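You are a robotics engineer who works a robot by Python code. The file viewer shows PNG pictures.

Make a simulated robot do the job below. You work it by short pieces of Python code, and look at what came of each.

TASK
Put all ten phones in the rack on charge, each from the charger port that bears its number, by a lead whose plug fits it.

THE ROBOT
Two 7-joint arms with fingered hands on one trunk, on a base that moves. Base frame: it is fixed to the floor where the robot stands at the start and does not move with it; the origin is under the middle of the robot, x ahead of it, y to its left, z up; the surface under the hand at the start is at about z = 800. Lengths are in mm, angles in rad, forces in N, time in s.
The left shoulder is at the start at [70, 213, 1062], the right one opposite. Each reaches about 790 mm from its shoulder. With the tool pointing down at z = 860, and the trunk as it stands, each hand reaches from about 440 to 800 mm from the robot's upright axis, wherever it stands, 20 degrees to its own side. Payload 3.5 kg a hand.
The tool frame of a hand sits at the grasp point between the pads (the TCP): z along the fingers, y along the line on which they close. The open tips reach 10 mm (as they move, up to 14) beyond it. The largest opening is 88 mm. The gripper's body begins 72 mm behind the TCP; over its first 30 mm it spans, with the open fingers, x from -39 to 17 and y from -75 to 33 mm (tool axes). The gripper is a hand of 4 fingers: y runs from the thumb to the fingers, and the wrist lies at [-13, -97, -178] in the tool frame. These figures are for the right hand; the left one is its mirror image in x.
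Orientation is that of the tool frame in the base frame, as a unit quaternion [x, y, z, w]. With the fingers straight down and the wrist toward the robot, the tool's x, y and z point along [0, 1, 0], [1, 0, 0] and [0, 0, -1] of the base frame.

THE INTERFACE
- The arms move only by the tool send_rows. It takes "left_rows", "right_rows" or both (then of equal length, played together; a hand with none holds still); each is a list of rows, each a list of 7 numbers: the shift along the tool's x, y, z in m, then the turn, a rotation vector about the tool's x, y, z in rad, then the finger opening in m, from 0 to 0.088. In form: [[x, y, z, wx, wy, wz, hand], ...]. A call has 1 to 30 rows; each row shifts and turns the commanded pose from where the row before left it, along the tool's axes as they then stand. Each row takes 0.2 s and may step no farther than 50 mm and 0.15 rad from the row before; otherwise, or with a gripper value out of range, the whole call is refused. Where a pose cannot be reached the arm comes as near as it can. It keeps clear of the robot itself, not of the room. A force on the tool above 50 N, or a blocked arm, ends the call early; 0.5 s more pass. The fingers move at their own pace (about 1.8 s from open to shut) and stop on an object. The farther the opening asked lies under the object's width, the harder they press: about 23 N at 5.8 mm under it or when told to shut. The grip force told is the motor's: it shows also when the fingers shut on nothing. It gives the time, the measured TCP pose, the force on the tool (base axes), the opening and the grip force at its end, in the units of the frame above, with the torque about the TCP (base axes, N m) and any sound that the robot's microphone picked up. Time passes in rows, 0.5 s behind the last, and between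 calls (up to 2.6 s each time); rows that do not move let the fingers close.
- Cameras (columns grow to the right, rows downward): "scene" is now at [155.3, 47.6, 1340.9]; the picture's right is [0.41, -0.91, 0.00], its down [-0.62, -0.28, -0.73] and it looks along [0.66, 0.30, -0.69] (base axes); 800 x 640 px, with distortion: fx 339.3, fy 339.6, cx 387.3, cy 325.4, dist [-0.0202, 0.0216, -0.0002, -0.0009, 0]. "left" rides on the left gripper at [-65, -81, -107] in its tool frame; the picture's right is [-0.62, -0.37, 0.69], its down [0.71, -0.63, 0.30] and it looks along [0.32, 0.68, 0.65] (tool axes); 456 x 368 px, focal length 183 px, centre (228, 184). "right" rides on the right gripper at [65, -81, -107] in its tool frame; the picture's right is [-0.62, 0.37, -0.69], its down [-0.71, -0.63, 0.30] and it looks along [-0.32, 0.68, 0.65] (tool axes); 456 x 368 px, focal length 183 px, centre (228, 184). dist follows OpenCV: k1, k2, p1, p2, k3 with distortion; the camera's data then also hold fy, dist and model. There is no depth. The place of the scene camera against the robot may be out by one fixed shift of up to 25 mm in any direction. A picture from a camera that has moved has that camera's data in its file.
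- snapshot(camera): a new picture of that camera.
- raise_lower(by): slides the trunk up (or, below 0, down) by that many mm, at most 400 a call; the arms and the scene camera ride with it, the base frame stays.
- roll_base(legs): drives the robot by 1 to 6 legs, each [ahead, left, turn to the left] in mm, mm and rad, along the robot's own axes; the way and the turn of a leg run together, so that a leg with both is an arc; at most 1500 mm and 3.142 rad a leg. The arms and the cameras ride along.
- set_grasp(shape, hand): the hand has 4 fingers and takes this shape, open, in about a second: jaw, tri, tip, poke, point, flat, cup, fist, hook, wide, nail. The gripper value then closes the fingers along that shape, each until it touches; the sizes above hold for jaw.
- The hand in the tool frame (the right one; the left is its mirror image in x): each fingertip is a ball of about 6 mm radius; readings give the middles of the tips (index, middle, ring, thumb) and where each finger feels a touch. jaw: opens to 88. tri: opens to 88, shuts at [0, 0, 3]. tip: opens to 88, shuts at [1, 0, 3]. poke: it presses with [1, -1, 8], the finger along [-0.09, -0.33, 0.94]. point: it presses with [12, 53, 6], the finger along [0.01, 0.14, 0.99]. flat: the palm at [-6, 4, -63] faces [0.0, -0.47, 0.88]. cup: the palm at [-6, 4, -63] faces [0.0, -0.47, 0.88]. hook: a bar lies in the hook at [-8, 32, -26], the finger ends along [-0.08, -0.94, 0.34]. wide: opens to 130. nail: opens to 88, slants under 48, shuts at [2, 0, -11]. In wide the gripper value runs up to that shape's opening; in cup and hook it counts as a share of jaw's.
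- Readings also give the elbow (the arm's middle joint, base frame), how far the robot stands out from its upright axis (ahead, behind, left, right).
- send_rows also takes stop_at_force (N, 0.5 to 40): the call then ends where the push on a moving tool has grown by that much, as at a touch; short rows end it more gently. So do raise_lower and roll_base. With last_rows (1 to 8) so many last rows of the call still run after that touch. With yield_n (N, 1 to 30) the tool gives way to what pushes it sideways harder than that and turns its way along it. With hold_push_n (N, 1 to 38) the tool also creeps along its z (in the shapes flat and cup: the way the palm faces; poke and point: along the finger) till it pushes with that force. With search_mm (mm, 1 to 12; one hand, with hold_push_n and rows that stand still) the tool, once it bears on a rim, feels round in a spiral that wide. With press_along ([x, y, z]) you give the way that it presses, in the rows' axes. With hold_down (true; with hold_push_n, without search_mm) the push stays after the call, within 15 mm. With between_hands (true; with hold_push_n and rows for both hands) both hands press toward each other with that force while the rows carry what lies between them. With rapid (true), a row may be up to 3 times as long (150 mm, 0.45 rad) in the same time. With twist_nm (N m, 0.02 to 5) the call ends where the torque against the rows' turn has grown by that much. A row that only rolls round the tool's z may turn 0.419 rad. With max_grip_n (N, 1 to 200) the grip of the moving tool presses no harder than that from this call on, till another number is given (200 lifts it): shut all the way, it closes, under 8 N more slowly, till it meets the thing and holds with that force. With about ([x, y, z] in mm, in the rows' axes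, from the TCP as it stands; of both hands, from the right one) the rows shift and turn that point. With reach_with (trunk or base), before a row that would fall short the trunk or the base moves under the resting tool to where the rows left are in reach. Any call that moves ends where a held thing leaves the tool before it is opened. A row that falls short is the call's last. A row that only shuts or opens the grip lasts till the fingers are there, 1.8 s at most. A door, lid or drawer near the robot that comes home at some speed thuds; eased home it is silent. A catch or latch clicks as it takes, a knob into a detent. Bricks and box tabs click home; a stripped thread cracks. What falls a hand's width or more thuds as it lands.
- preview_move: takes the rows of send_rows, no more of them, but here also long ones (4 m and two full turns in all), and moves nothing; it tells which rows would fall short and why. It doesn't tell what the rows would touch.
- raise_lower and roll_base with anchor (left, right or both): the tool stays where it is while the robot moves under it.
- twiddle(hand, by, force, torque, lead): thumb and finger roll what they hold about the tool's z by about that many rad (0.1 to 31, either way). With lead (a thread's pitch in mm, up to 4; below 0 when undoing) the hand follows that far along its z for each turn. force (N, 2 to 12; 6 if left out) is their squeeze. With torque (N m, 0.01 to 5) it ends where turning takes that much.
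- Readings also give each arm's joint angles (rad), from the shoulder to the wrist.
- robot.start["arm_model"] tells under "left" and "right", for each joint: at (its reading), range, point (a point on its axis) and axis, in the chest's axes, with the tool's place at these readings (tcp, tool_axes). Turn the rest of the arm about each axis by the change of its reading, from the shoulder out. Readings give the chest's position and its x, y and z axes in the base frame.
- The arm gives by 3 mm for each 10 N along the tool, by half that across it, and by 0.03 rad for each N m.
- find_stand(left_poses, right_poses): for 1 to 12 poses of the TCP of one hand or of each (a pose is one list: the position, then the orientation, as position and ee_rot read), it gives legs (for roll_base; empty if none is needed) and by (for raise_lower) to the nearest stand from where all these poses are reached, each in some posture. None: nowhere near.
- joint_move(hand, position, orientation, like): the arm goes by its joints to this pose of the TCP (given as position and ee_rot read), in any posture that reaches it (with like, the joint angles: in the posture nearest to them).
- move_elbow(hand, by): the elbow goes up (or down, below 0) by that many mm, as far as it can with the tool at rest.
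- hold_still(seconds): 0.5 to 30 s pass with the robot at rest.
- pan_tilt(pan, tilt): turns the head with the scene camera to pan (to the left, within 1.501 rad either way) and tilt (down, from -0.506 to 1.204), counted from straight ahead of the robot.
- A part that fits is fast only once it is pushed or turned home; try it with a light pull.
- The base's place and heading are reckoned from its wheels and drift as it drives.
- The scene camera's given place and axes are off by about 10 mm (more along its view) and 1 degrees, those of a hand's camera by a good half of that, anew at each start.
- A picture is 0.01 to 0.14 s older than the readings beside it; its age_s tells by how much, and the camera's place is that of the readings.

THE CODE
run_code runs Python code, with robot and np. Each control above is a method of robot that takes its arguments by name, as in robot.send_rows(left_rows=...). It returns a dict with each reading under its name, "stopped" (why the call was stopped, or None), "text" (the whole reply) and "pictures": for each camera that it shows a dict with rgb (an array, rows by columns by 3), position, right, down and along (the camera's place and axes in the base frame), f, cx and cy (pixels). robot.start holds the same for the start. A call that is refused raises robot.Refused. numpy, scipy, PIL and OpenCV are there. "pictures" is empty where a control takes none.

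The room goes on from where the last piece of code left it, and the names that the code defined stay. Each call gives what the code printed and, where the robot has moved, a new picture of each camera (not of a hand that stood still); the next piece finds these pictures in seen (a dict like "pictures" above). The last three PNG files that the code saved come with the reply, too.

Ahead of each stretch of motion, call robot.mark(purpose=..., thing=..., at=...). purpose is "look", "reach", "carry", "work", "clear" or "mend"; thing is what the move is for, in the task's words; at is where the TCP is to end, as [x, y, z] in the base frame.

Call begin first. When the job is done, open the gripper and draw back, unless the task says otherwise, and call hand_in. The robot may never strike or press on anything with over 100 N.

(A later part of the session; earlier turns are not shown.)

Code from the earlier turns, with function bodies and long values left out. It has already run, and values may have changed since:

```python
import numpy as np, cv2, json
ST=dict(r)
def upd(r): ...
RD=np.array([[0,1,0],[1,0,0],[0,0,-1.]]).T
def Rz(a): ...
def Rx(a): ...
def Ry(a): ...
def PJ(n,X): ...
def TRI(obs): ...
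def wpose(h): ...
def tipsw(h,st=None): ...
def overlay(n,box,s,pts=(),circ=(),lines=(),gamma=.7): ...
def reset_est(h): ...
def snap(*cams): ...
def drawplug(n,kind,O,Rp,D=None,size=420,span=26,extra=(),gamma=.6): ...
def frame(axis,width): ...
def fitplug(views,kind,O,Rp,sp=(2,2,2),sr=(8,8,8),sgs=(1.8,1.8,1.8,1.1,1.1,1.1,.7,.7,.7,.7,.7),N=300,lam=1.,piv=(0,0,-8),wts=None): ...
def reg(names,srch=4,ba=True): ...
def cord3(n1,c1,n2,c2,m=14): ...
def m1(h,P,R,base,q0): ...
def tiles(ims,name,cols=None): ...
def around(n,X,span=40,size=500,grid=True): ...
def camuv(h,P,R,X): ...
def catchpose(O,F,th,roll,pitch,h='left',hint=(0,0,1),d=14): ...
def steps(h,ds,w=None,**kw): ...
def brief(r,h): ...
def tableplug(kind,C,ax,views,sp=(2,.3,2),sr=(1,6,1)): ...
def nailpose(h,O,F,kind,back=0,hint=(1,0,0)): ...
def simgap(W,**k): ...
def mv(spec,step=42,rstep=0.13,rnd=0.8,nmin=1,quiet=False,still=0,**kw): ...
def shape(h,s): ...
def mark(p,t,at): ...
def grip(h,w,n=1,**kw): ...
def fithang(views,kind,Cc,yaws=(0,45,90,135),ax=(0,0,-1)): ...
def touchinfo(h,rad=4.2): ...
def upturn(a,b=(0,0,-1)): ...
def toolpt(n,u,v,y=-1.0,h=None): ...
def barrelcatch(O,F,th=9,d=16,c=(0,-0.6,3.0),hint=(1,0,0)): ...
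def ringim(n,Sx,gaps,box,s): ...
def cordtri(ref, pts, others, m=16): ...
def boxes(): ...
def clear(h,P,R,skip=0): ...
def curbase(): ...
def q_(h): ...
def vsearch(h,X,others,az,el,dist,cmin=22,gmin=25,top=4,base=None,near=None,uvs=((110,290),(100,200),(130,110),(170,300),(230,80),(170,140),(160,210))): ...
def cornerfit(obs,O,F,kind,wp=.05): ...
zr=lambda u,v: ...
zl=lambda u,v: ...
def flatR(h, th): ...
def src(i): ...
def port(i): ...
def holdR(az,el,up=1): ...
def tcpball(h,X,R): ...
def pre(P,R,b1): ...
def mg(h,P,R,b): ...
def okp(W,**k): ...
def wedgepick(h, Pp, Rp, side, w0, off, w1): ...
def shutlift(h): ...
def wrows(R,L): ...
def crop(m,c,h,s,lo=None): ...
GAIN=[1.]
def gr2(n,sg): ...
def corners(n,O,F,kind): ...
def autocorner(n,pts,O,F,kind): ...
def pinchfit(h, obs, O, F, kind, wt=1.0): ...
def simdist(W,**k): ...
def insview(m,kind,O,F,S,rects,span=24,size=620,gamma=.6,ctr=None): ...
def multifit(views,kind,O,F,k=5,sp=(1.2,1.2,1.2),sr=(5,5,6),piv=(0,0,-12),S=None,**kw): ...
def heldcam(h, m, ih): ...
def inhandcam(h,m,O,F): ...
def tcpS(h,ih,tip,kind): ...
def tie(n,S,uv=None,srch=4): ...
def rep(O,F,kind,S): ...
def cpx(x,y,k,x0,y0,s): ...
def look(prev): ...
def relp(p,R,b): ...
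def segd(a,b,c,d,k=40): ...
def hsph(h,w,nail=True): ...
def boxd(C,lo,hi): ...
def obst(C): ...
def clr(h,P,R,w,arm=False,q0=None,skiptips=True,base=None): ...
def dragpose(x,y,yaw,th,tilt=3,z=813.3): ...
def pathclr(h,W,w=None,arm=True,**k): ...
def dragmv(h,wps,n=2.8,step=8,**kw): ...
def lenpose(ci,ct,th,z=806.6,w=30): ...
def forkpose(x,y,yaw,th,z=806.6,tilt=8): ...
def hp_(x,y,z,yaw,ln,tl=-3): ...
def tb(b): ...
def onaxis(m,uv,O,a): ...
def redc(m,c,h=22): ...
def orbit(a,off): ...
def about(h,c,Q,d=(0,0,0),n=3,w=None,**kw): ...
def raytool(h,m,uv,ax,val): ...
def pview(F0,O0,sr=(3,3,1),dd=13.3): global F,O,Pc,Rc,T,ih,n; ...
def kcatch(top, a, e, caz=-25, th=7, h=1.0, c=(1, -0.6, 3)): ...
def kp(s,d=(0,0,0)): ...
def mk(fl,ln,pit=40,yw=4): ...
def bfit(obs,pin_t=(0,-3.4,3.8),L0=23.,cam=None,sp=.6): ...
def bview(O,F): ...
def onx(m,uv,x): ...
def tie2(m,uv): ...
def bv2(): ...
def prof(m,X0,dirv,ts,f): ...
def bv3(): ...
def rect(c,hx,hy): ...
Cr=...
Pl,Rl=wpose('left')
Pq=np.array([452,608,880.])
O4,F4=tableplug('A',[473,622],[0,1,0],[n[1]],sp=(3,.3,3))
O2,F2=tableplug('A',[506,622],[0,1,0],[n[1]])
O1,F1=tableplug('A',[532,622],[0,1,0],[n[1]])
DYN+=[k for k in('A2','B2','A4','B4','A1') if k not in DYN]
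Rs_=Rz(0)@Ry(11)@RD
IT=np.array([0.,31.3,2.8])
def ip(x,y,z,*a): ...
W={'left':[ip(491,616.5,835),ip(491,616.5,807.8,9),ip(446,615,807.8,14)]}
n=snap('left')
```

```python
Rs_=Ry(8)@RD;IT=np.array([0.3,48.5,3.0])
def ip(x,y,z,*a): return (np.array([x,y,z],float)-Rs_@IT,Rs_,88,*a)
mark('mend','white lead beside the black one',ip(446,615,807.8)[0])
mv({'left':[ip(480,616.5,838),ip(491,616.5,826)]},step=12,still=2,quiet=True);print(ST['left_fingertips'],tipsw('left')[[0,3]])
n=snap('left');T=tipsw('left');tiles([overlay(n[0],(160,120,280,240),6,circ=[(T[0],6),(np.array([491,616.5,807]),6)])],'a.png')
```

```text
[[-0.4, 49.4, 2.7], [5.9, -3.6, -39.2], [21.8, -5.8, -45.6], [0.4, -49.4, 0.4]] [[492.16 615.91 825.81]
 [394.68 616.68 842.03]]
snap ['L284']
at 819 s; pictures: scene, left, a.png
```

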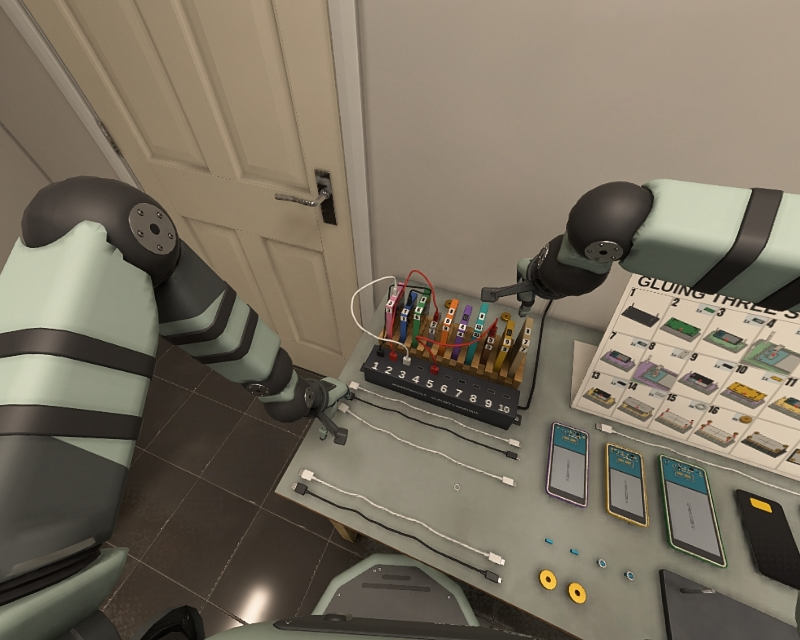

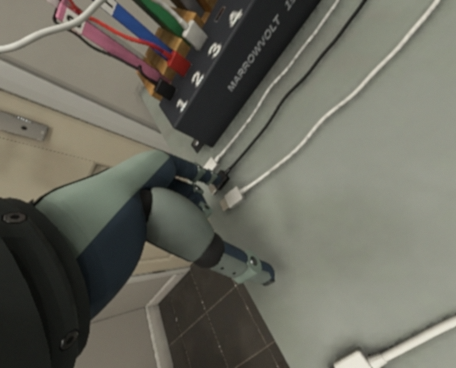

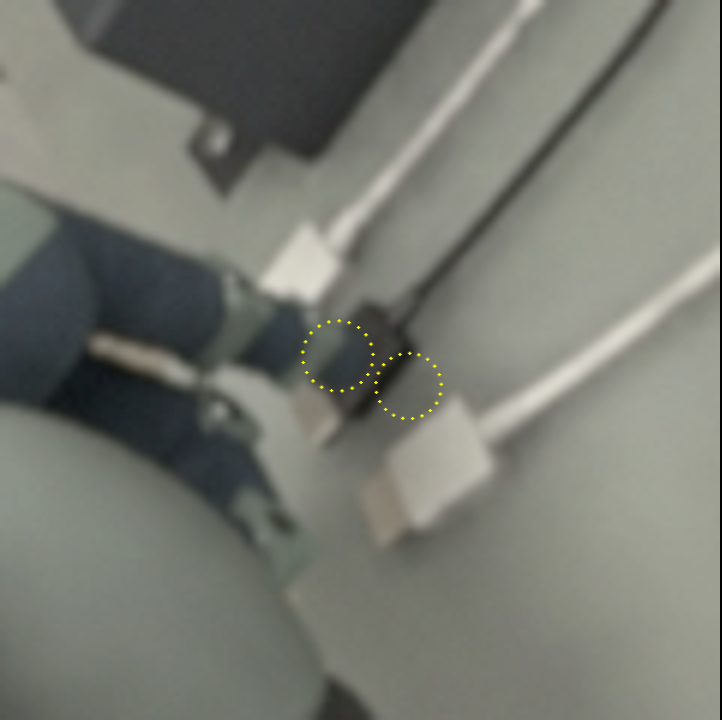

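```python
IT=np.array([0,49.3,2.8])
mv({'left':[ip(490.8,617,807.5,9),ip(446,615,807.5,13)]},step=14,rnd=.15);print(tipsw('left')[0])
mv({'left':[ip(453,616,822,12),ip(510,620,825),ip(519.5,621,822,12)]},step=22,rnd=.5,still=1);print(tipsw('left')[0])
n=snap('left');T=tipsw('left')
O4,F4=tableplug('A',[432,618],[0,1,0],n,sp=(4,.3,4),sr=(1,10,1))
tiles([overlay(n[0],(160,120,340,300),5,circ=[(T[0],6),(np.array([519.7,621,807]),6)],pts=[O4,O2,O1])],'a.png')
```

```text
left [397.5 614.6 816.9] F [0.2, 0.4, -0.4] w 81.8 g 0.0 t 822.9  []
   err [-0.1 -1.3 -0.6] [-0.  0.  0.] q [1.9, 0.2, 0.2, 2.2, -0.0, 0.7, -0.5]
[446.06 614.25 807.37]
left [471.1 621.3 831.7] F [-0.8, -0.3, 0.6] w 81.8 g 0.1 t 825.3  []
   err [0.  0.7 0.1] [-0.1  0.1  0. ] q [2.0, 0.1, 0.2, 2.0, 0.1, 0.4, -0.4]
[519.6  620.88 822.01]
snap ['L285']
fit A score 98.4 shift [-0.96  0.02  1.55] turn [  0.14 -10.66  -0.13]
A centre [431.02 619.55 803.88] axis [-0.18  0.98  0.  ]
at 826 s; pictures: scene, left, a.png
```

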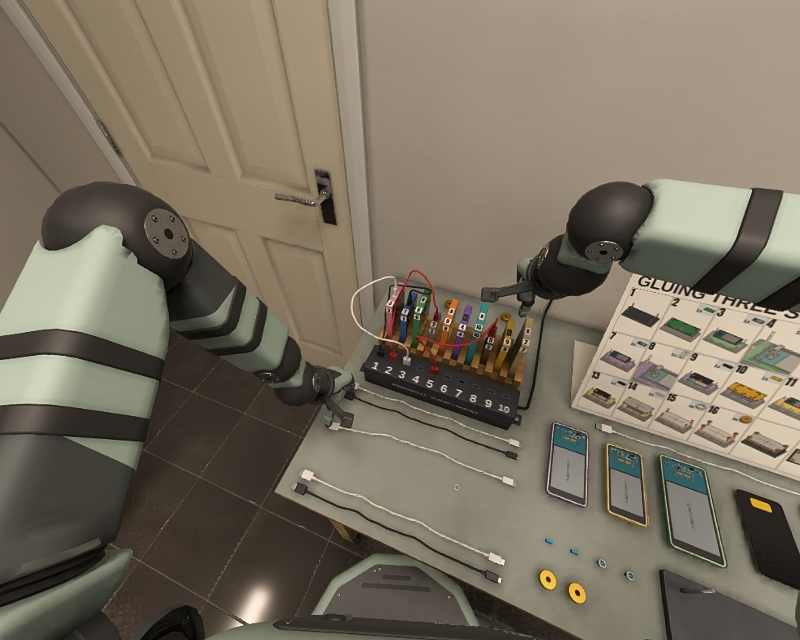

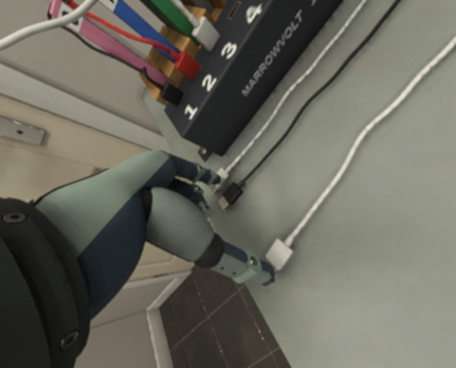

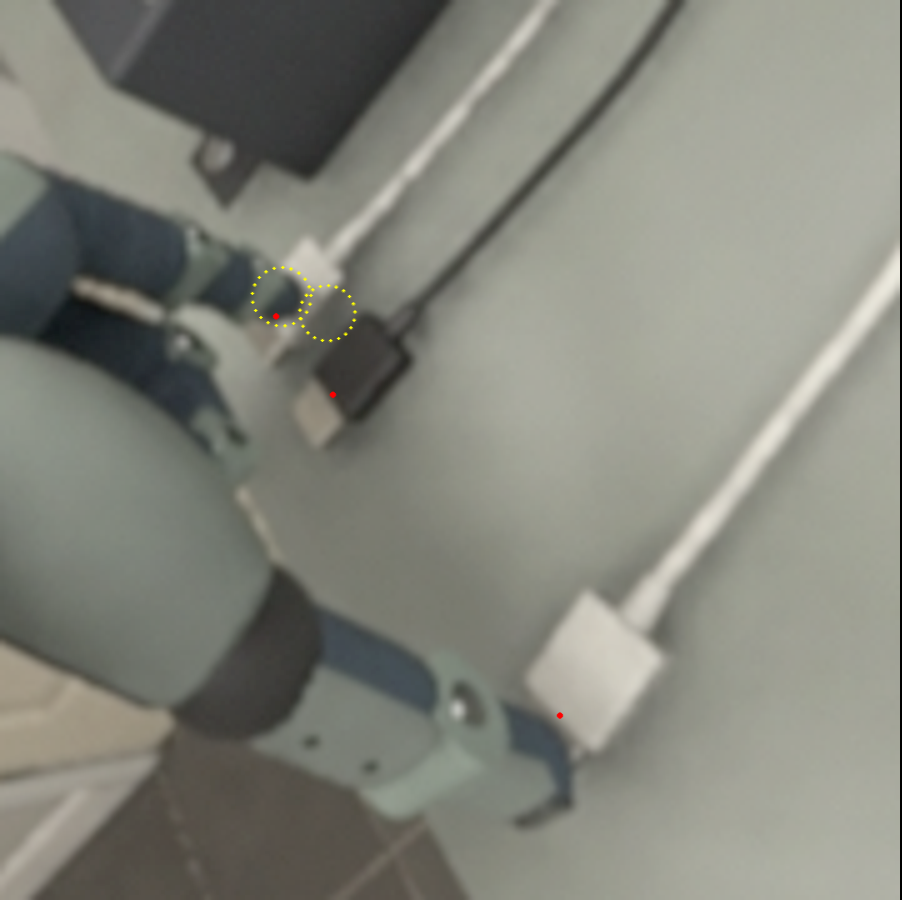

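```python
mark('work','black lead for phone 4',ip(496.5,618.5,807.5)[0])
mv({'left':[ip(519.3,619.5,807.5,7),ip(496.5,618.5,807.5,10)]},step=14,rnd=.15);print(tipsw('left')[0])
Pp,Rp=nailpose('left',np.array([481.3,631.5,803.9]),frame([-.08,1,0],[1,0,0]),'A')
mark('reach','black lead for phone 4',Pp)
mv({'left':[(ip(500,619,826)[0],Rs_,88,12),(Pp+[-3,0,24],Rp,30,5)]},step=16,rnd=.4,still=2)
n=snap('left')
O2,F2=tableplug('A',[482,621],[-.05,1,0],n,sp=(2.5,.3,2.5),sr=(1,8,1));print(tipsw('left')[[0,3]])
tiles([drawplug(n[0],'A',O2,F2,size=450,span=40)],'a.png')
```

```text
left [448.1 619.  817. ] F [0.1, 0.5, 0.2] w 81.5 g 0.1 t 827.8  []
   err [ 0.2  1.6 -0.5] [ 0.4 -0.1  0.1] q [1.9, 0.1, 0.2, 2.0, 0.1, 0.5, -0.4]
[496.65 619.   808.66]
left [478.9 622.8 823.6] F [0.4, -0.3, -0.6] w 31.3 g 0.1 t 830.6  ['left_mean force: [-0.11, 0.11, 0.05]']
   err [-0.4 -0.4  0.2] [-0.2 -0.  -0.1] q [1.9, 0.1, 0.2, 2.0, 0.0, 0.7, -0.4]
snap ['L286']
fit A score 86.9 shift [-0.67  0.01 -0.27] turn [ 0.08 -9.09 -0.11]
A centre [481.33 620.69 803.89] axis [-0.21  0.98  0.  ]
[[498.44 623.4  834.02]
 [455.77 620.1  835.53]]
at 831 s; pictures: scene, left, a.png
```

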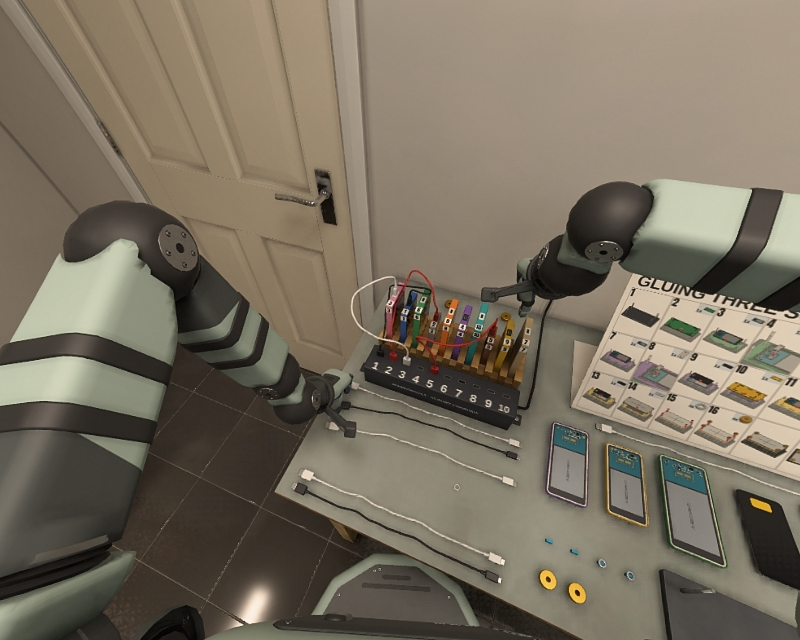

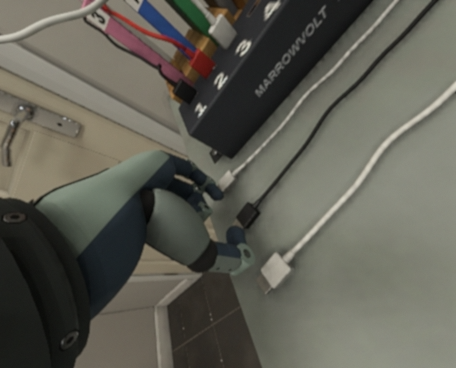

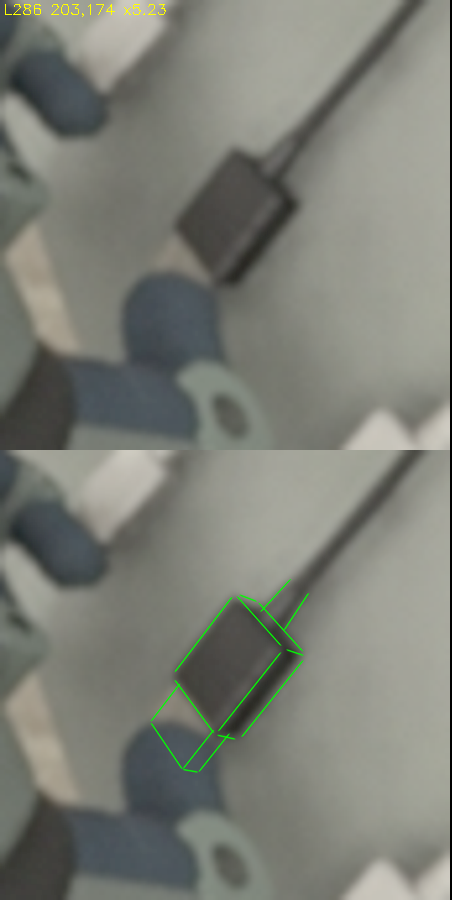

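```python
def tablepick(O,F,w=24,h='left'):
    Pp,Rp=nailpose(h,O,F,'A')
    mv({h:[(Pp+[0,0,8],Rp,w),(Pp-[0,0,1],Rp,w,5)]},step=14,quiet=True)
    for i in range(2):
        r=upd(robot.send_rows(**{h+'_rows':[[0,0,0,0,0,0,w/1000]]*(5 if i==0 else 3)},hold_push_n=3));reset_est(h);brief(r,h);T=tipsw(h)[[0,3]];print(T.round(1).tolist())
        if T[:,2].min()<808.4: shutlift(h);return True
    return False
ok=tablepick(O2,F2)
n=snap('left');tiles([around(n[0],wpose('left')[0]+[0,0,5],45,500,False)],'a.png')
```

```text
left [481.7 622.1 794.9] F [0.5, 0.6, 2.4] w 24.3 g 0.0 t 833.0  ['left_mean force: [0.16, 0.09, 1.57]', 'left_touch: [[-5.1, 15.0, -4.4], -, -, -]']
[[499.8, 624.1, 805.5], [463.5, 616.4, 805.6]]
left [481.7 622.2 794.4] F [0.2, 0.8, 1.9] w 13.4 g 5.3 t 834.9  ['left_mean force: [0.46, 0.23, 2.14]', 'left_touch: [[-2.8, 7.8, -8.6], -, -, [-1.5, -9.3, -11.8]]']
left [481.4 621.7 817. ] F [0.3, -0.5, 0.5] w 13.1 g 4.5 t 836.0  ['left_touch: [[-1.2, 7.2, -10.0], -, -, [-1.7, -7.4, -12.1]]']
   moved [-0.3 -0.6 22.6]
[[-2.2, 12.2, -11.2], [7.5, -1.9, -48.3], [20.9, -5.4, -52.6], [-1.7, -12.5, -12.2]]
snap ['L287']
at 836 s; pictures: scene, left, a.png
```

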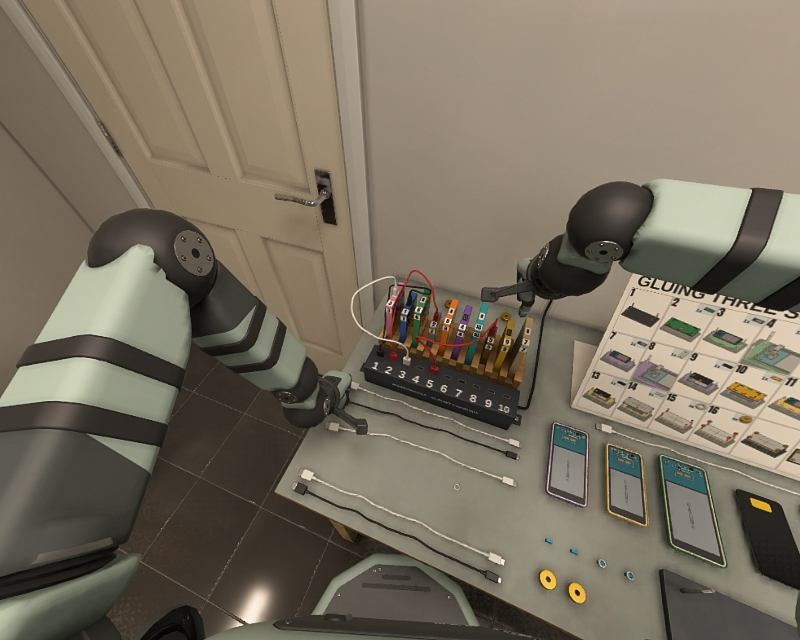

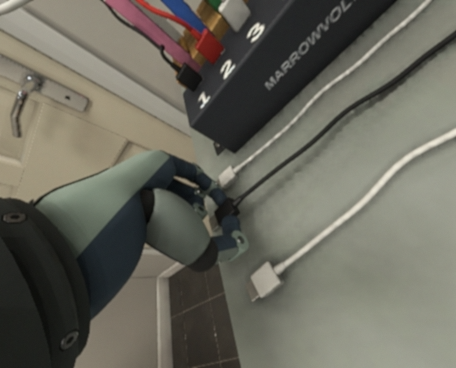

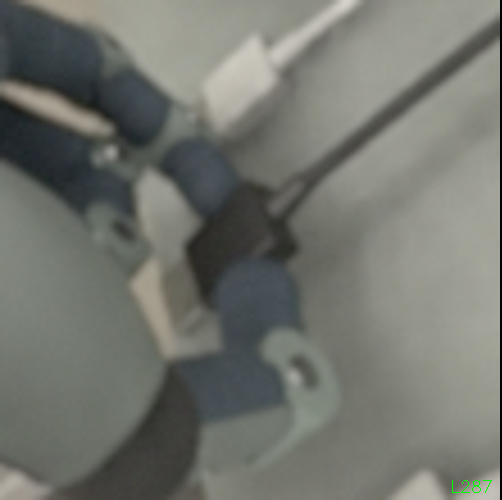

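```python
b=curbase();Rh=Rz(-30)@Rx(32)@RD
F=frame([0,0,-1],Rz(-30)@[1,0,0]);O=np.array([459,455,866.])
Pk,Rk=catchpose(O,F,15,0,0,'right',Rz(60)@[1,0,0],13);Pq=Pk+Rk@[-48,0,-32]
P,R=wpose('right')
W={'left':[(np.array([485,595,895.]),Rz(2)@Rx(10)@RD,0),(np.array([492,510,1020.]),Rz(-20)@Rx(24)@RD,0),(np.array([494,490,1120.]),Rh,0,30),(np.array([488,505,1205.]),Rh,0,22)],
   'right':[(np.array([620,320,1060.]),Rz(25)@RD,24),(np.array([555,330,1010.]),Rz(40)@Rx(8)@RD,24),(np.array([515,395,935.]),Rz(55)@Rx(8)@RD@Ry(8),24),(Pq,Rk,24,22)]}
print(Pk,Pq,m1('left',*W['left'][-1][:2],b,q_('left')),m1('right',Pk,Rk,b,q_('right')),m1('right',Pq,Rk,b,q_('right')),camuv('right',Pq,Rk,O),okp(W,step=36));simgap(W,step=36);pathclr('right',{'right':W['right']},step=36)
```

```text
[459.84 454.52 881.85] [507.17 427.19 900.33] 0.34 0.37 0.43 (array([155., 195., 163.]), array([ 436.,  374., 1020.])) True
gaps [233, 216, 196, 174, 149, 122, 98, 86, 86, 92, 106, 126, 140, 153, 162]
['98', '97', '92', '86', '89', '81', '82', '73', '69', '57', '51']
at 836 s; pictures: scene
```

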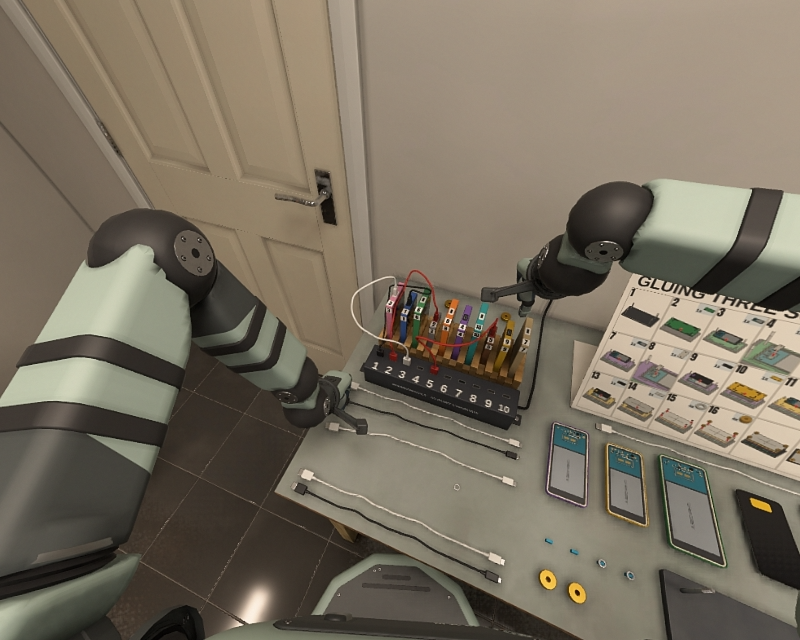

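```python
mark('carry','black lead for phone 4',W['left'][-1][0])
mv({'left':W['left'],'right':[W['right'][0],(np.array([560,335,1005.]),Rz(42)@Rx(8)@RD,24)]},step=36)
mark('reach','phone plug for phone 4',Pk)
mv({'right':W['right'][2:]},step=24,still=4)
n=snap('scene','left','right');reg(n)
tiles([around(m,O+[0,0,10],60,600) for m in n],'a.png')
```

```text
left [ 491.5  503.3 1203.4] F [0.3, 0.5, -0.2] w 13.0 g 4.8 t 839.6  ['left_touch: [[-2.1, 6.5, -10.4], -, -, [-1.9, -9.5, -12.1]]']
   err [ 3.6 -1.7 -1.6] [0.5 0.3 0.2] q [2.8, 0.2, 1.2, 2.1, 0.9, -0.1, -0.7]
right [ 560.3  334.5 1004.7] F [0.4, 0.1, 0.3] w 21.7 g 0.1 t 839.6  []
   err [ 0.7 -1.  -0.7] [-0.3  0.2 -0.3] q [2.0, 1.1, 1.2, 2.3, 0.9, 0.2, -0.8]
right [505.7 427.1 900.3] F [0.3, -0.4, 0.4] w 21.8 g 0.0 t 842.2  ['right_mean force: [-0.04, -0.13, 0.09]']
   err [-2.5 -0.2 -0. ] [ 0.4 -0.   0.3] q [1.6, 0.8, 1.1, 2.1, 0.5, 0.3, -1.1]
snap ['S221', 'L288', 'R287']
{'S221': (10, array([-0.1, -0. ,  0. , -0. , -0.8,  0.1])), 'L288': (4, array([ 0.2, -0.1, -0.2,  0.2,  0.6, -0.1])), 'R287': (7, array([ 0.1, -0.3, -0.6,  0.3,  0.3,  0.7]))}
at 843 s; pictures: scene, right, left, a.png
```

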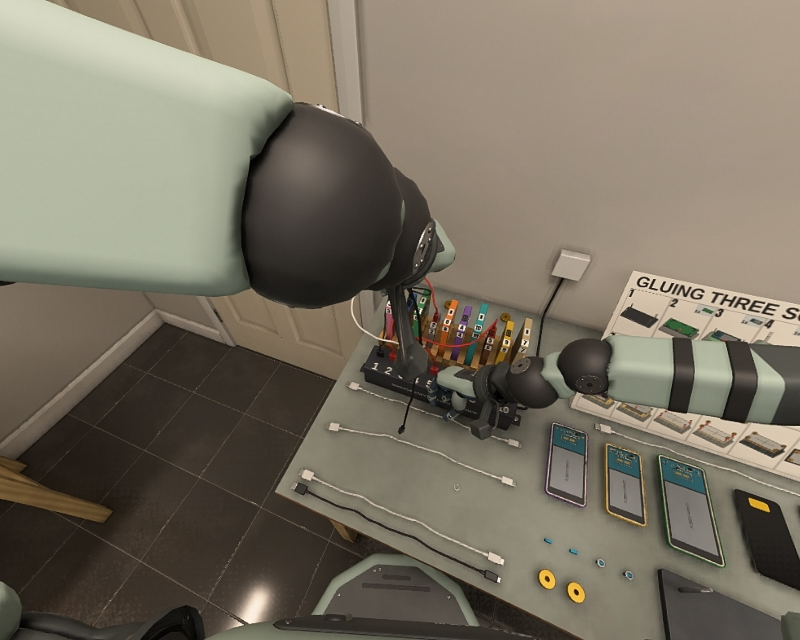

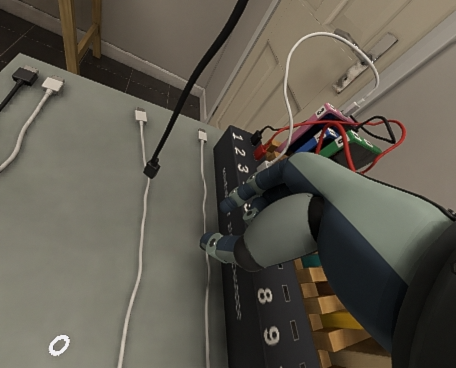

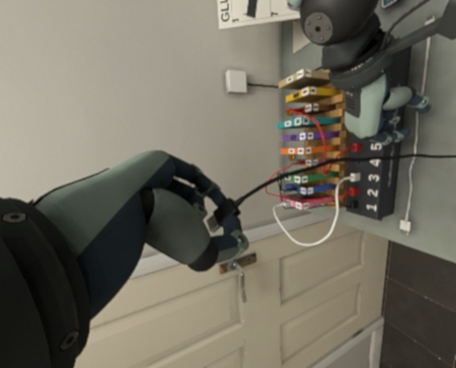

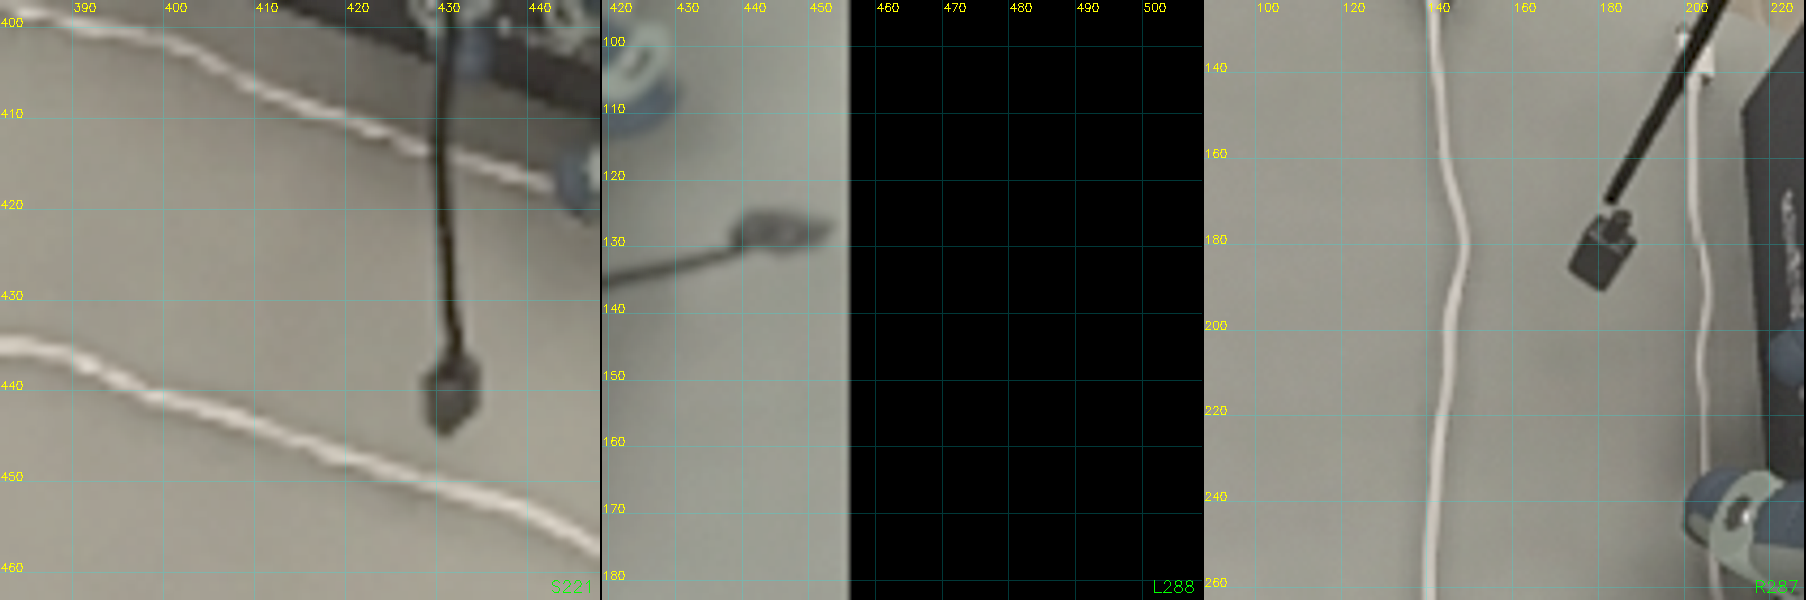

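```python
ims=[]
for i in range(3):
    n=snap('scene','right');ims.append(overlay(n[1],(120,140,220,240),4,gamma=.8));print(ST['t'])
tiles(ims,'a.png')
```

```text
snap ['S222', 'R288']
842.2
snap ['S223', 'R289']
842.2
snap ['S224', 'R290']
842.2
at 848 s; pictures: a.png
```

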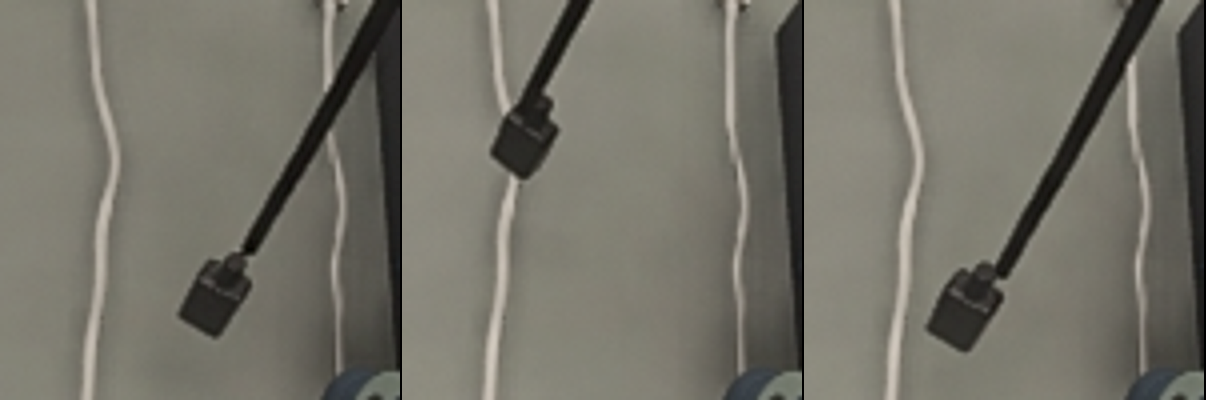

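```python
upd(robot.hold_still(seconds=5));ims=[]
for i in range(4):
    n=snap('right');ims.append(overlay(n[0],(120,140,220,240),4,gamma=.8))
tiles(ims,'a.png')
```

```text
snap ['R291']
snap ['R292']
snap ['R293']
snap ['R294']
at 856 s; pictures: scene, a.png
```

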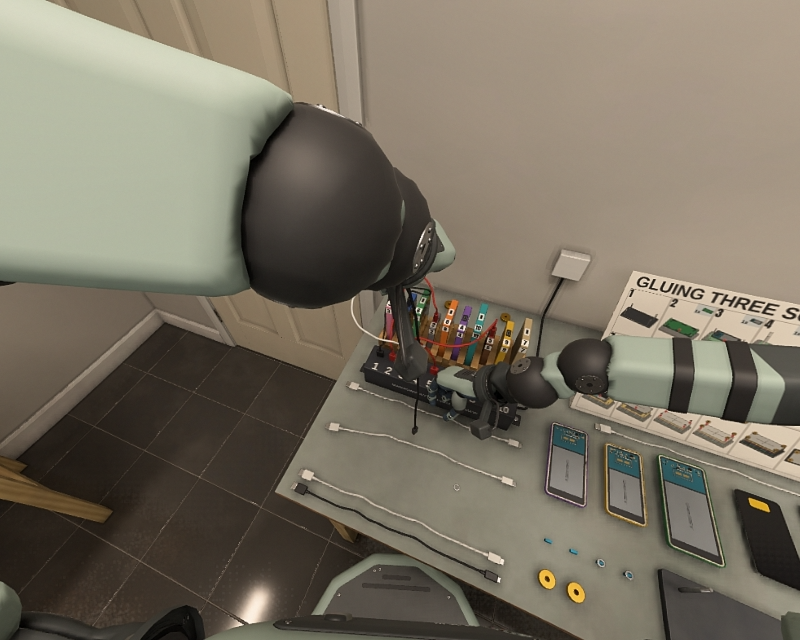

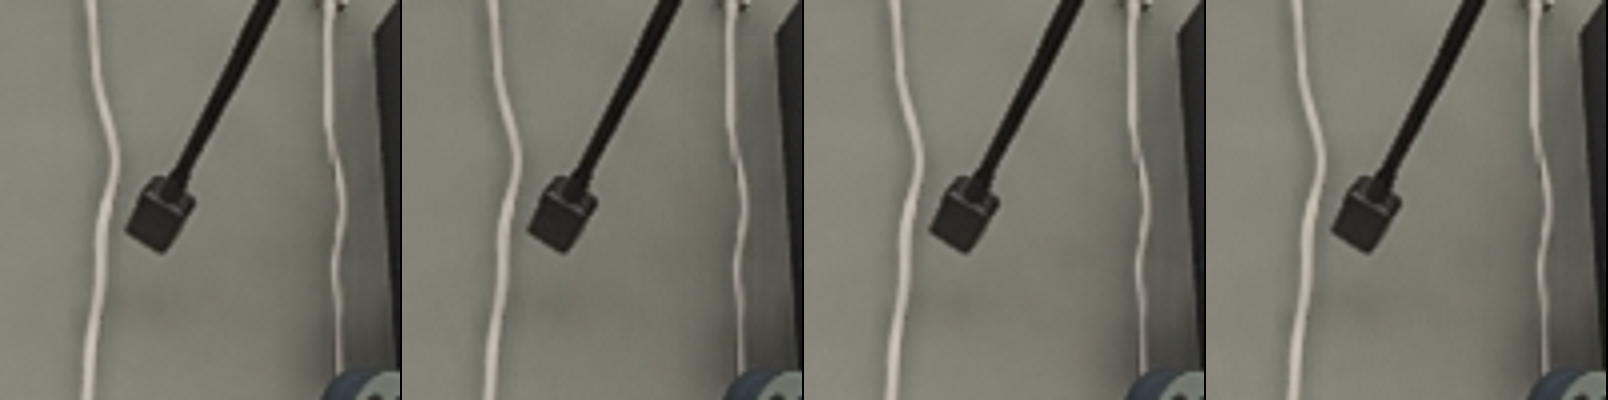

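```python
n=snap('scene','left','right');reg(n)
Cc=TRI({n[0]:(415.3,430),n[2]:(160,193.5)});print(Cc,[PJ(m,Cc).round(1) for m in n])
GAIN[0]=1.;O,F=fithang([n[0],n[2]],'M',Cc,yaws=(-45,-30,-10,10))
tiles([drawplug(m,'M',O,F,size=450,span=24,gamma=.6) for m in (n[0],n[2])],'a.png')
```

```text
snap ['S225', 'L289', 'R295']
{'S225': (10, array([-0.1, -0. ,  0. , -0. , -0.8,  0.2])), 'L289': (5, array([ 0.3, -0.1, -0.2,  0.2,  0.6, -0. ])), 'R295': (7, array([ 0.1, -0.3, -0.6,  0.2,  0.4,  0.7]))}
[461.2  456.74 873.1 ] [array([415.3, 430.1]), array([462.4, 140. ]), array([160.2, 193.4])]
score 80 [461.5 456.9 862.8] axis [-0.   -0.04 -1.  ] normal yaw 67
score 80 [461.5 456.9 862.8] axis [-0.01 -0.04 -1.  ] normal yaw 69
score 78 [461.5 457.  862.6] axis [-0.   -0.04 -1.  ] normal yaw 66
at 856 s; pictures: a.png
```

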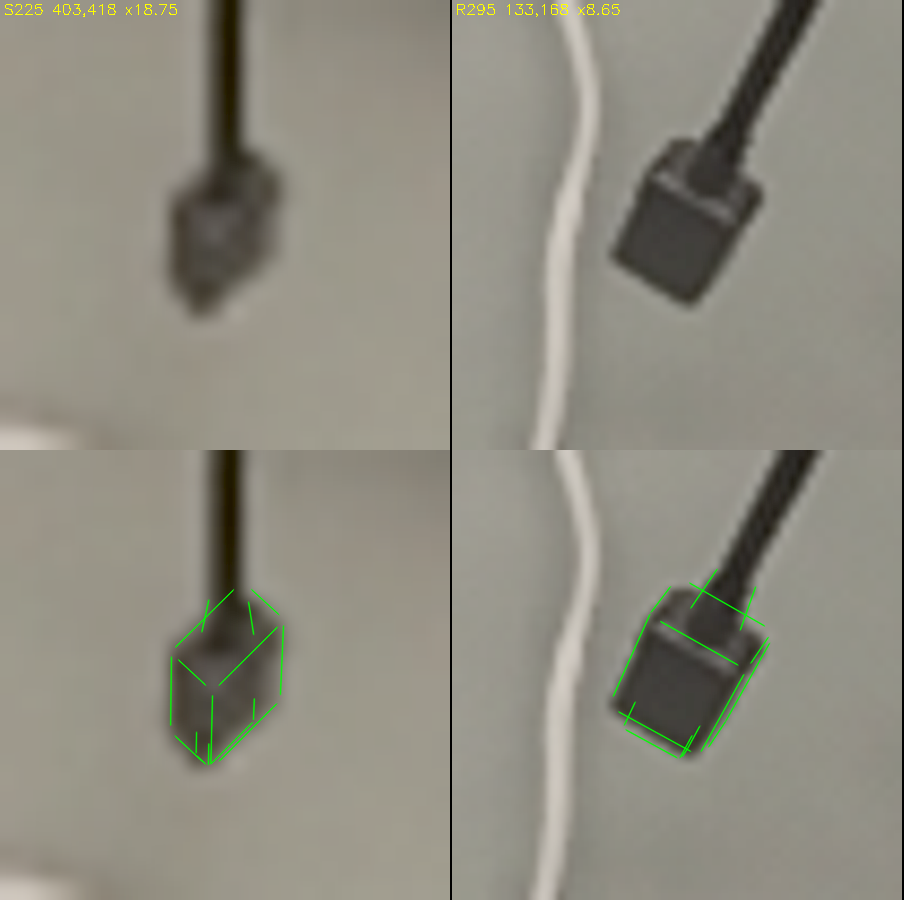

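```python
Pk,Rk=catchpose(O,F,14,0,0,'right',Rz(66)@[1,0,0],12.5)
mv({'right':[(Pk+Rk@[-18,0,-5],Rk,22),(Pk,Rk,19,8)]},step=16,still=2)
n=snap('scene','right');reg(n)
O,F=multifit(n,'M',O,F,k=4,sp=(1.2,1.2,1.2),sr=(3,3,4));ih=inhandcam('right',n[1],O,F);print('pinch pt',ih[0]-12.5*ih[1][:,2],'axis',ih[1][:,2],'width',ih[1][:,0],ST['right_fingertips'])
tiles([drawplug(m,'M',O,F,size=450,span=24,gamma=.6) for m in n],'a.png')
```

```text
right [463.  457.  878.5] F [0.2, -0.1, -0.1] w 18.2 g 0.1 t 857.8  ['right_mean force: [-0.09, 0.03, 0.16]']
   err [ 1.8 -0.5  0.9] [-0.2 -0.2 -0.1] q [1.6, 0.6, 1.1, 2.1, 0.5, 0.3, -1.1]
snap ['S226', 'R296']
{'S226': (9, array([-0.1,  0. , -0. , -0.1, -0.8,  0.3])), 'R296': (3, array([ 0.8, -0.1, -0.9,  0.1,  0.7,  0.2]))}
57.4 tip [460.8 458.6 857.4] tilt [ 1.4 -1.9] yaw -23.3
56.5 tip [460.8 459.1 856.9] tilt [1.8 0.1] yaw -25.2
55.3 tip [460.7 459.  857.1] tilt [1.5 0.4] yaw -24.9
54.3 tip [460.3 459.3 857. ] tilt [-0.5  1.1] yaw -21.9
pinch pt [ 2.7  -1.66  5.23] axis [-0.27  0.02  0.96] width [-0.96  0.02 -0.27] [[0.4, 16.5, 4.0], [-7.5, -3.6, -40.1], [-21.6, -6.2, -45.8], [0.3, -16.0, 3.1]]
at 858 s; pictures: scene, right, a.png
```

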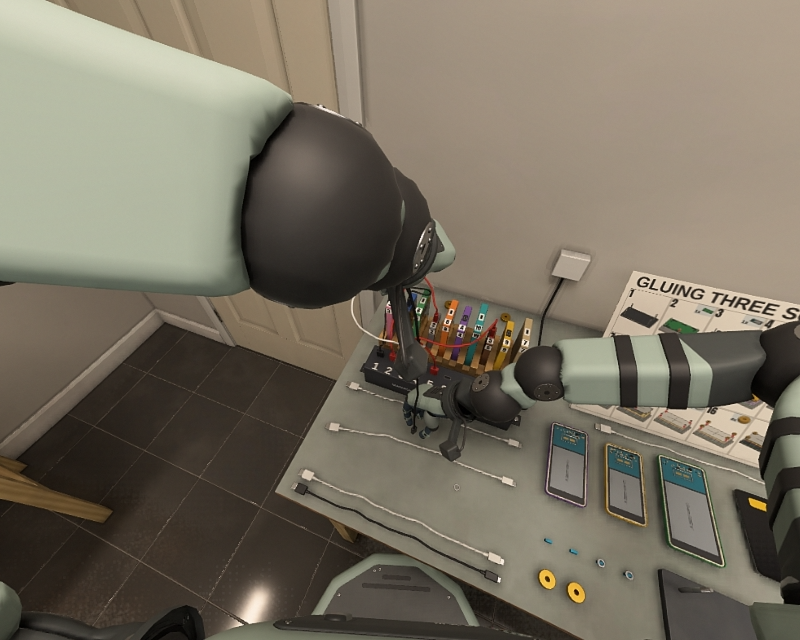

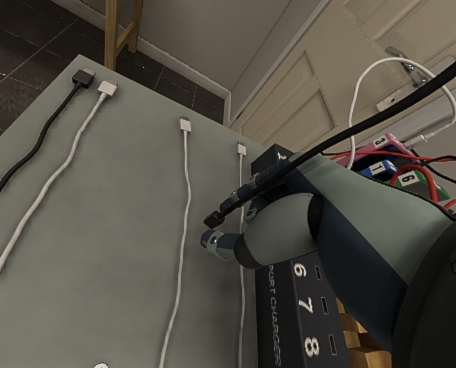

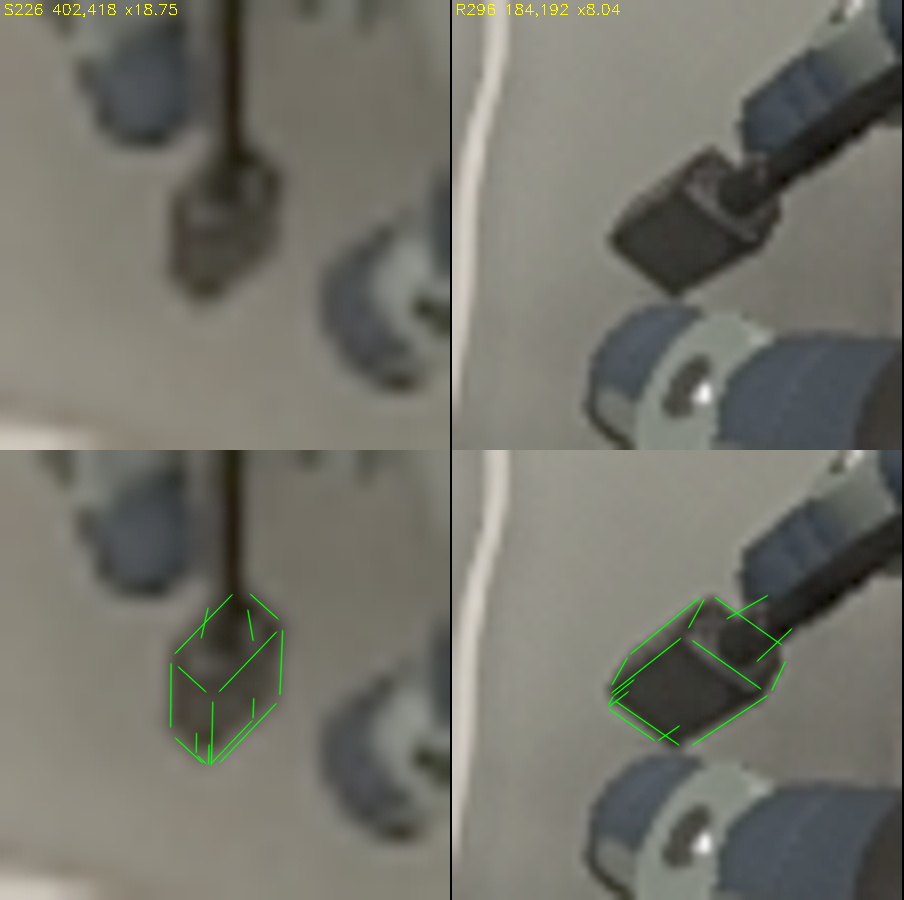

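```python
P,R=wpose('right');steps('right',[R@[2.3,-1.1,1.7],[0,0,0]],w=15)
n=snap('right');O,F=fitplug(n,'M',O,F,sp=(1.,1.,1.),sr=(2,2,3),piv=(0,0,-12));ih=inhandcam('right',n[0],O,F);pp=ih[0]-12.5*ih[1][:,2];print('pinch pt',pp)
if abs(pp[0]-.3)<1.3 and abs(pp[2]-3)<2:
    grip('right',0,1,max_grip_n=7);grip('right',0,2,max_grip_n=7)
n=snap('scene','right');reg(n)
O,F=multifit(n,'M',O,F,k=4,sp=(1.,1.,1.),sr=(3,3,4));ih=inhandcam('right',n[1],O,F);print('pinch pt',ih[0]-12.5*ih[1][:,2],'axis',ih[1][:,2],'width',ih[1][:,0],ST['right_fingertips'])
tiles([drawplug(m,'M',O,F,size=450,span=24,gamma=.6) for m in n],'a.png')
```

```text
right [460.4 457.1 877. ] F [0.4, 1.2, 0.5] w 13.9 g 0.1 t 858.7  []
   moved [-3.02 -0.11 -1.53]
snap ['R297']
fit M score 22.1 shift [0.39 0.54 0.21] turn [ 0.07 -0.67  1.09]
pinch pt [ 0.58 -1.82  2.54]
right [461.5 457.3 877.4] F [-0.6, -0.9, -0.3] w 2.7 g 6.4 t 860.2  ['right_mean force: [0.0, -0.11, -0.01]', 'right_touch: [[0.6, 2.8, 3.5], -, -, [0.0, -3.7, 1.9]]']
   tips [[0.7, 6.7, 3.2], [-6.1, -3.3, -44.1], [-20.7, -6.0, -50.2], [-0.2, -9.7, 2.7]]
right [461.5 457.3 877.4] F [0.2, 0.3, -0.2] w 3.3 g 7.0 t 860.8  ['right_mean force: [-0.2, -0.18, 0.22]', 'right_touch: [[0.7, 3.0, 3.2], -, -, [0.1, -4.2, 2.2]]']
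   tips [[2.2, 5.3, 4.3], [-7.5, -2.9, -47.5], [-20.9, -5.9, -52.9], [0.2, -7.7, 2.3]]
snap ['S227', 'R298']
{'S227': (10, array([-0.1,  0. , -0. , -0.1, -0.8,  0.2])), 'R298': (3, array([ 0.4,  0. , -0.9,  0. ,  0.2, -0.3]))}
15.0 tip [460.9 456.3 856.8] tilt [ 1.6 -3.1] yaw -23.9
13.7 tip [461.1 456.  855.4] tilt [ 1.3 -2.2] yaw -27.5
11.9 tip [461.8 457.5 857.3] tilt [-2.  -1.6] yaw -23.3
9.8 tip [461.7 457.4 857.9] tilt [1.9 1.3] yaw -25.8
pinch pt [ 0.04 -2.56  3.81] axis [-0.28  0.    0.96] width [-0.96  0.01 -0.28] [[2.2, 5.3, 4.3], [-7.5, -2.9, -47.5], [-20.9, -5.9, -52.9], [0.2, -7.7, 2.3]]
at 861 s; pictures: scene, right, a.png
```

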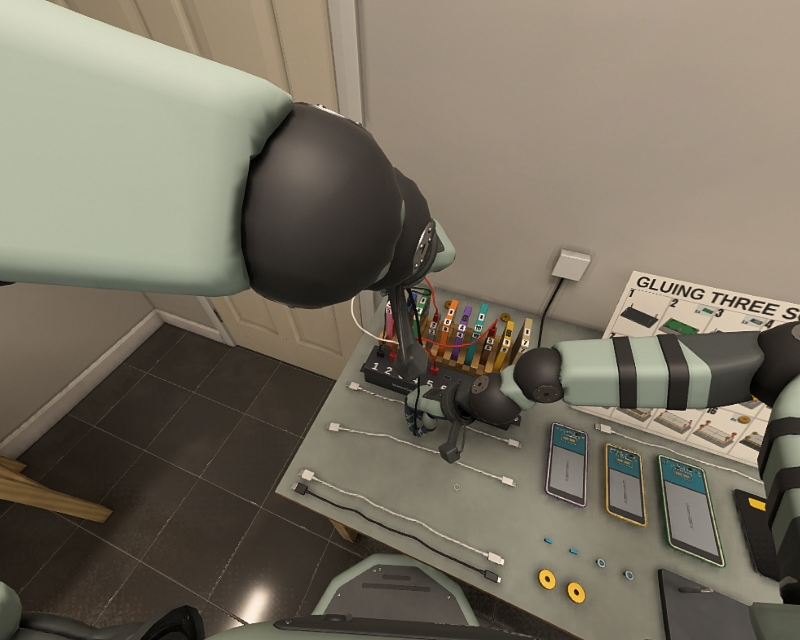

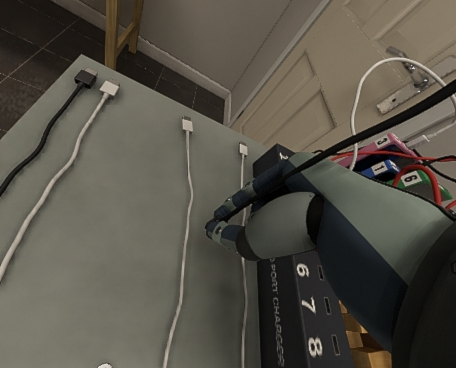

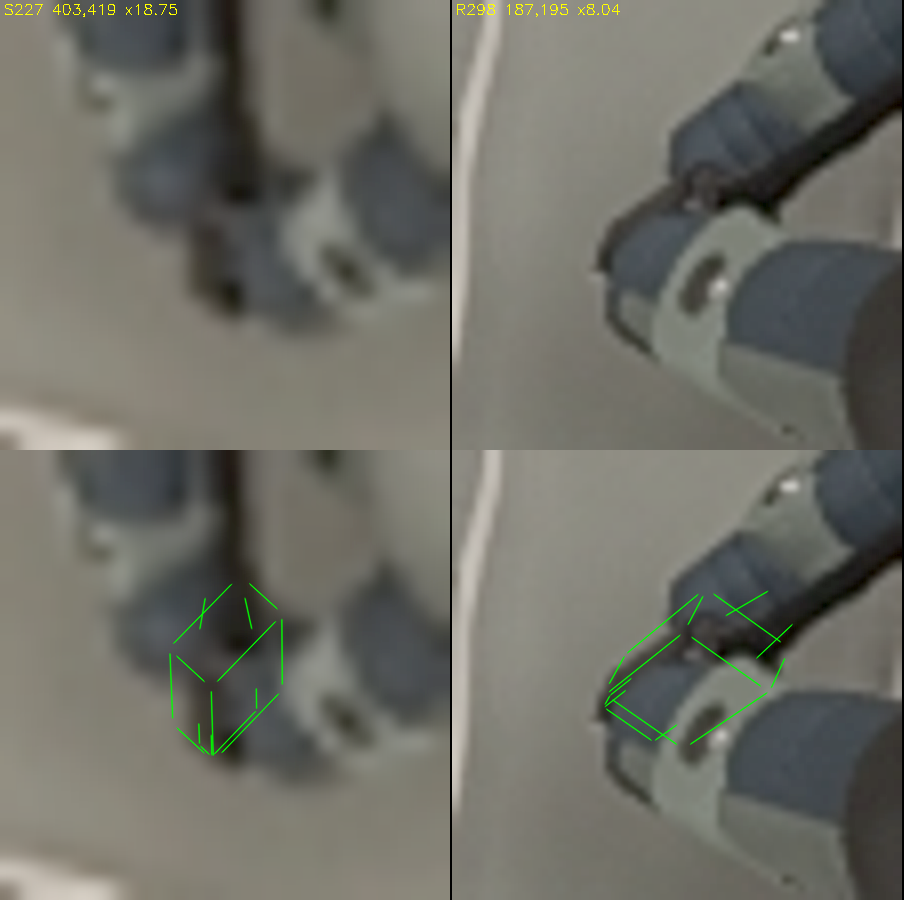

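```python
ihB0=ih;b=curbase()
Rr=Rz(103)@Rx(-12)@RD;Pr=np.array([545,465,1172.]);Rl=Rz(-40)@Rx(-40)@RD;Pl=np.array([508,482,945.])
def swapW(Pr=Pr,Rr=Rr,Pl=Pl,Rl=Rl):
    return {'right':[(np.array([505,405,960.]),Rz(75)@Rx(8)@RD,0),(np.array([550,395,1075.]),Rz(92)@Rx(-5)@RD,0),(Pr,Rr,0)],
   'left':[(np.array([478,570,1140.]),Rz(-35)@Rx(5)@RD,0),(np.array([482,580,1030.]),Rz(-40)@Rx(-25)@RD,0),(Pl,Rl,0)]}
W=swapW();simgap(W,step=34);simdist(W,step=34)
if okp(W,step=34):
    mark('carry','black lead for phone 4',Pl);r=mv(W,step=34)
    n=snap('scene','left','right');reg(n);print(ST['right_fingertips'])
    tiles([around(n[0],np.array([510,470,1060.]),150,640,False)],'a.png')
```

```text
gaps [144, 143, 147, 140, 125, 105, 103, 110, 110, 98, 101, 108, 115]
dist [315, 285, 262, 244, 223, 200, 189, 191, 186, 176, 184, 210, 230]
right [ 545.6  469.9 1172.6] F [0.8, -0.2, 0.4] w 2.7 g 7.4 t 864.0  ['right_touch: [[1.4, 3.1, 3.0], -, -, [1.0, -4.5, 2.3]]']
   err [0.5 4.9 0.6] [-0.2 -0.3  0. ] q [2.3, 0.6, 1.3, 1.8, 0.8, -0.5, -1.6]
left [507.8 480.6 948.7] F [0.0, 0.3, 0.5] w 12.5 g 5.2 t 864.0  ['left_touch: [[-2.5, 7.0, -10.4], -, -, [-2.1, -9.4, -12.7]]']
   err [-0.1 -1.4  3.7] [-0.1 -0.1 -0. ] q [1.7, 0.5, 1.0, 1.6, 0.2, -0.6, -1.0]
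snap ['S228', 'L290', 'R299']
{'S228': (14, array([-0.1,  0. ,  0. , -0. , -0.9,  0.1])), 'L290': (6, array([ 0.2, -0. ,  0.1,  0.2, -0.1, -1.3])), 'R299': (3, array([-0.1,  0.1, -0.1, -0.2, -0.3, -0.1]))}
[[2.1, 6.4, 3.3], [-7.1, -1.6, -49.2], [-20.9, -3.2, -55.0], [0.6, -8.6, 1.8]]
at 864 s; pictures: scene, right, left, a.png
```

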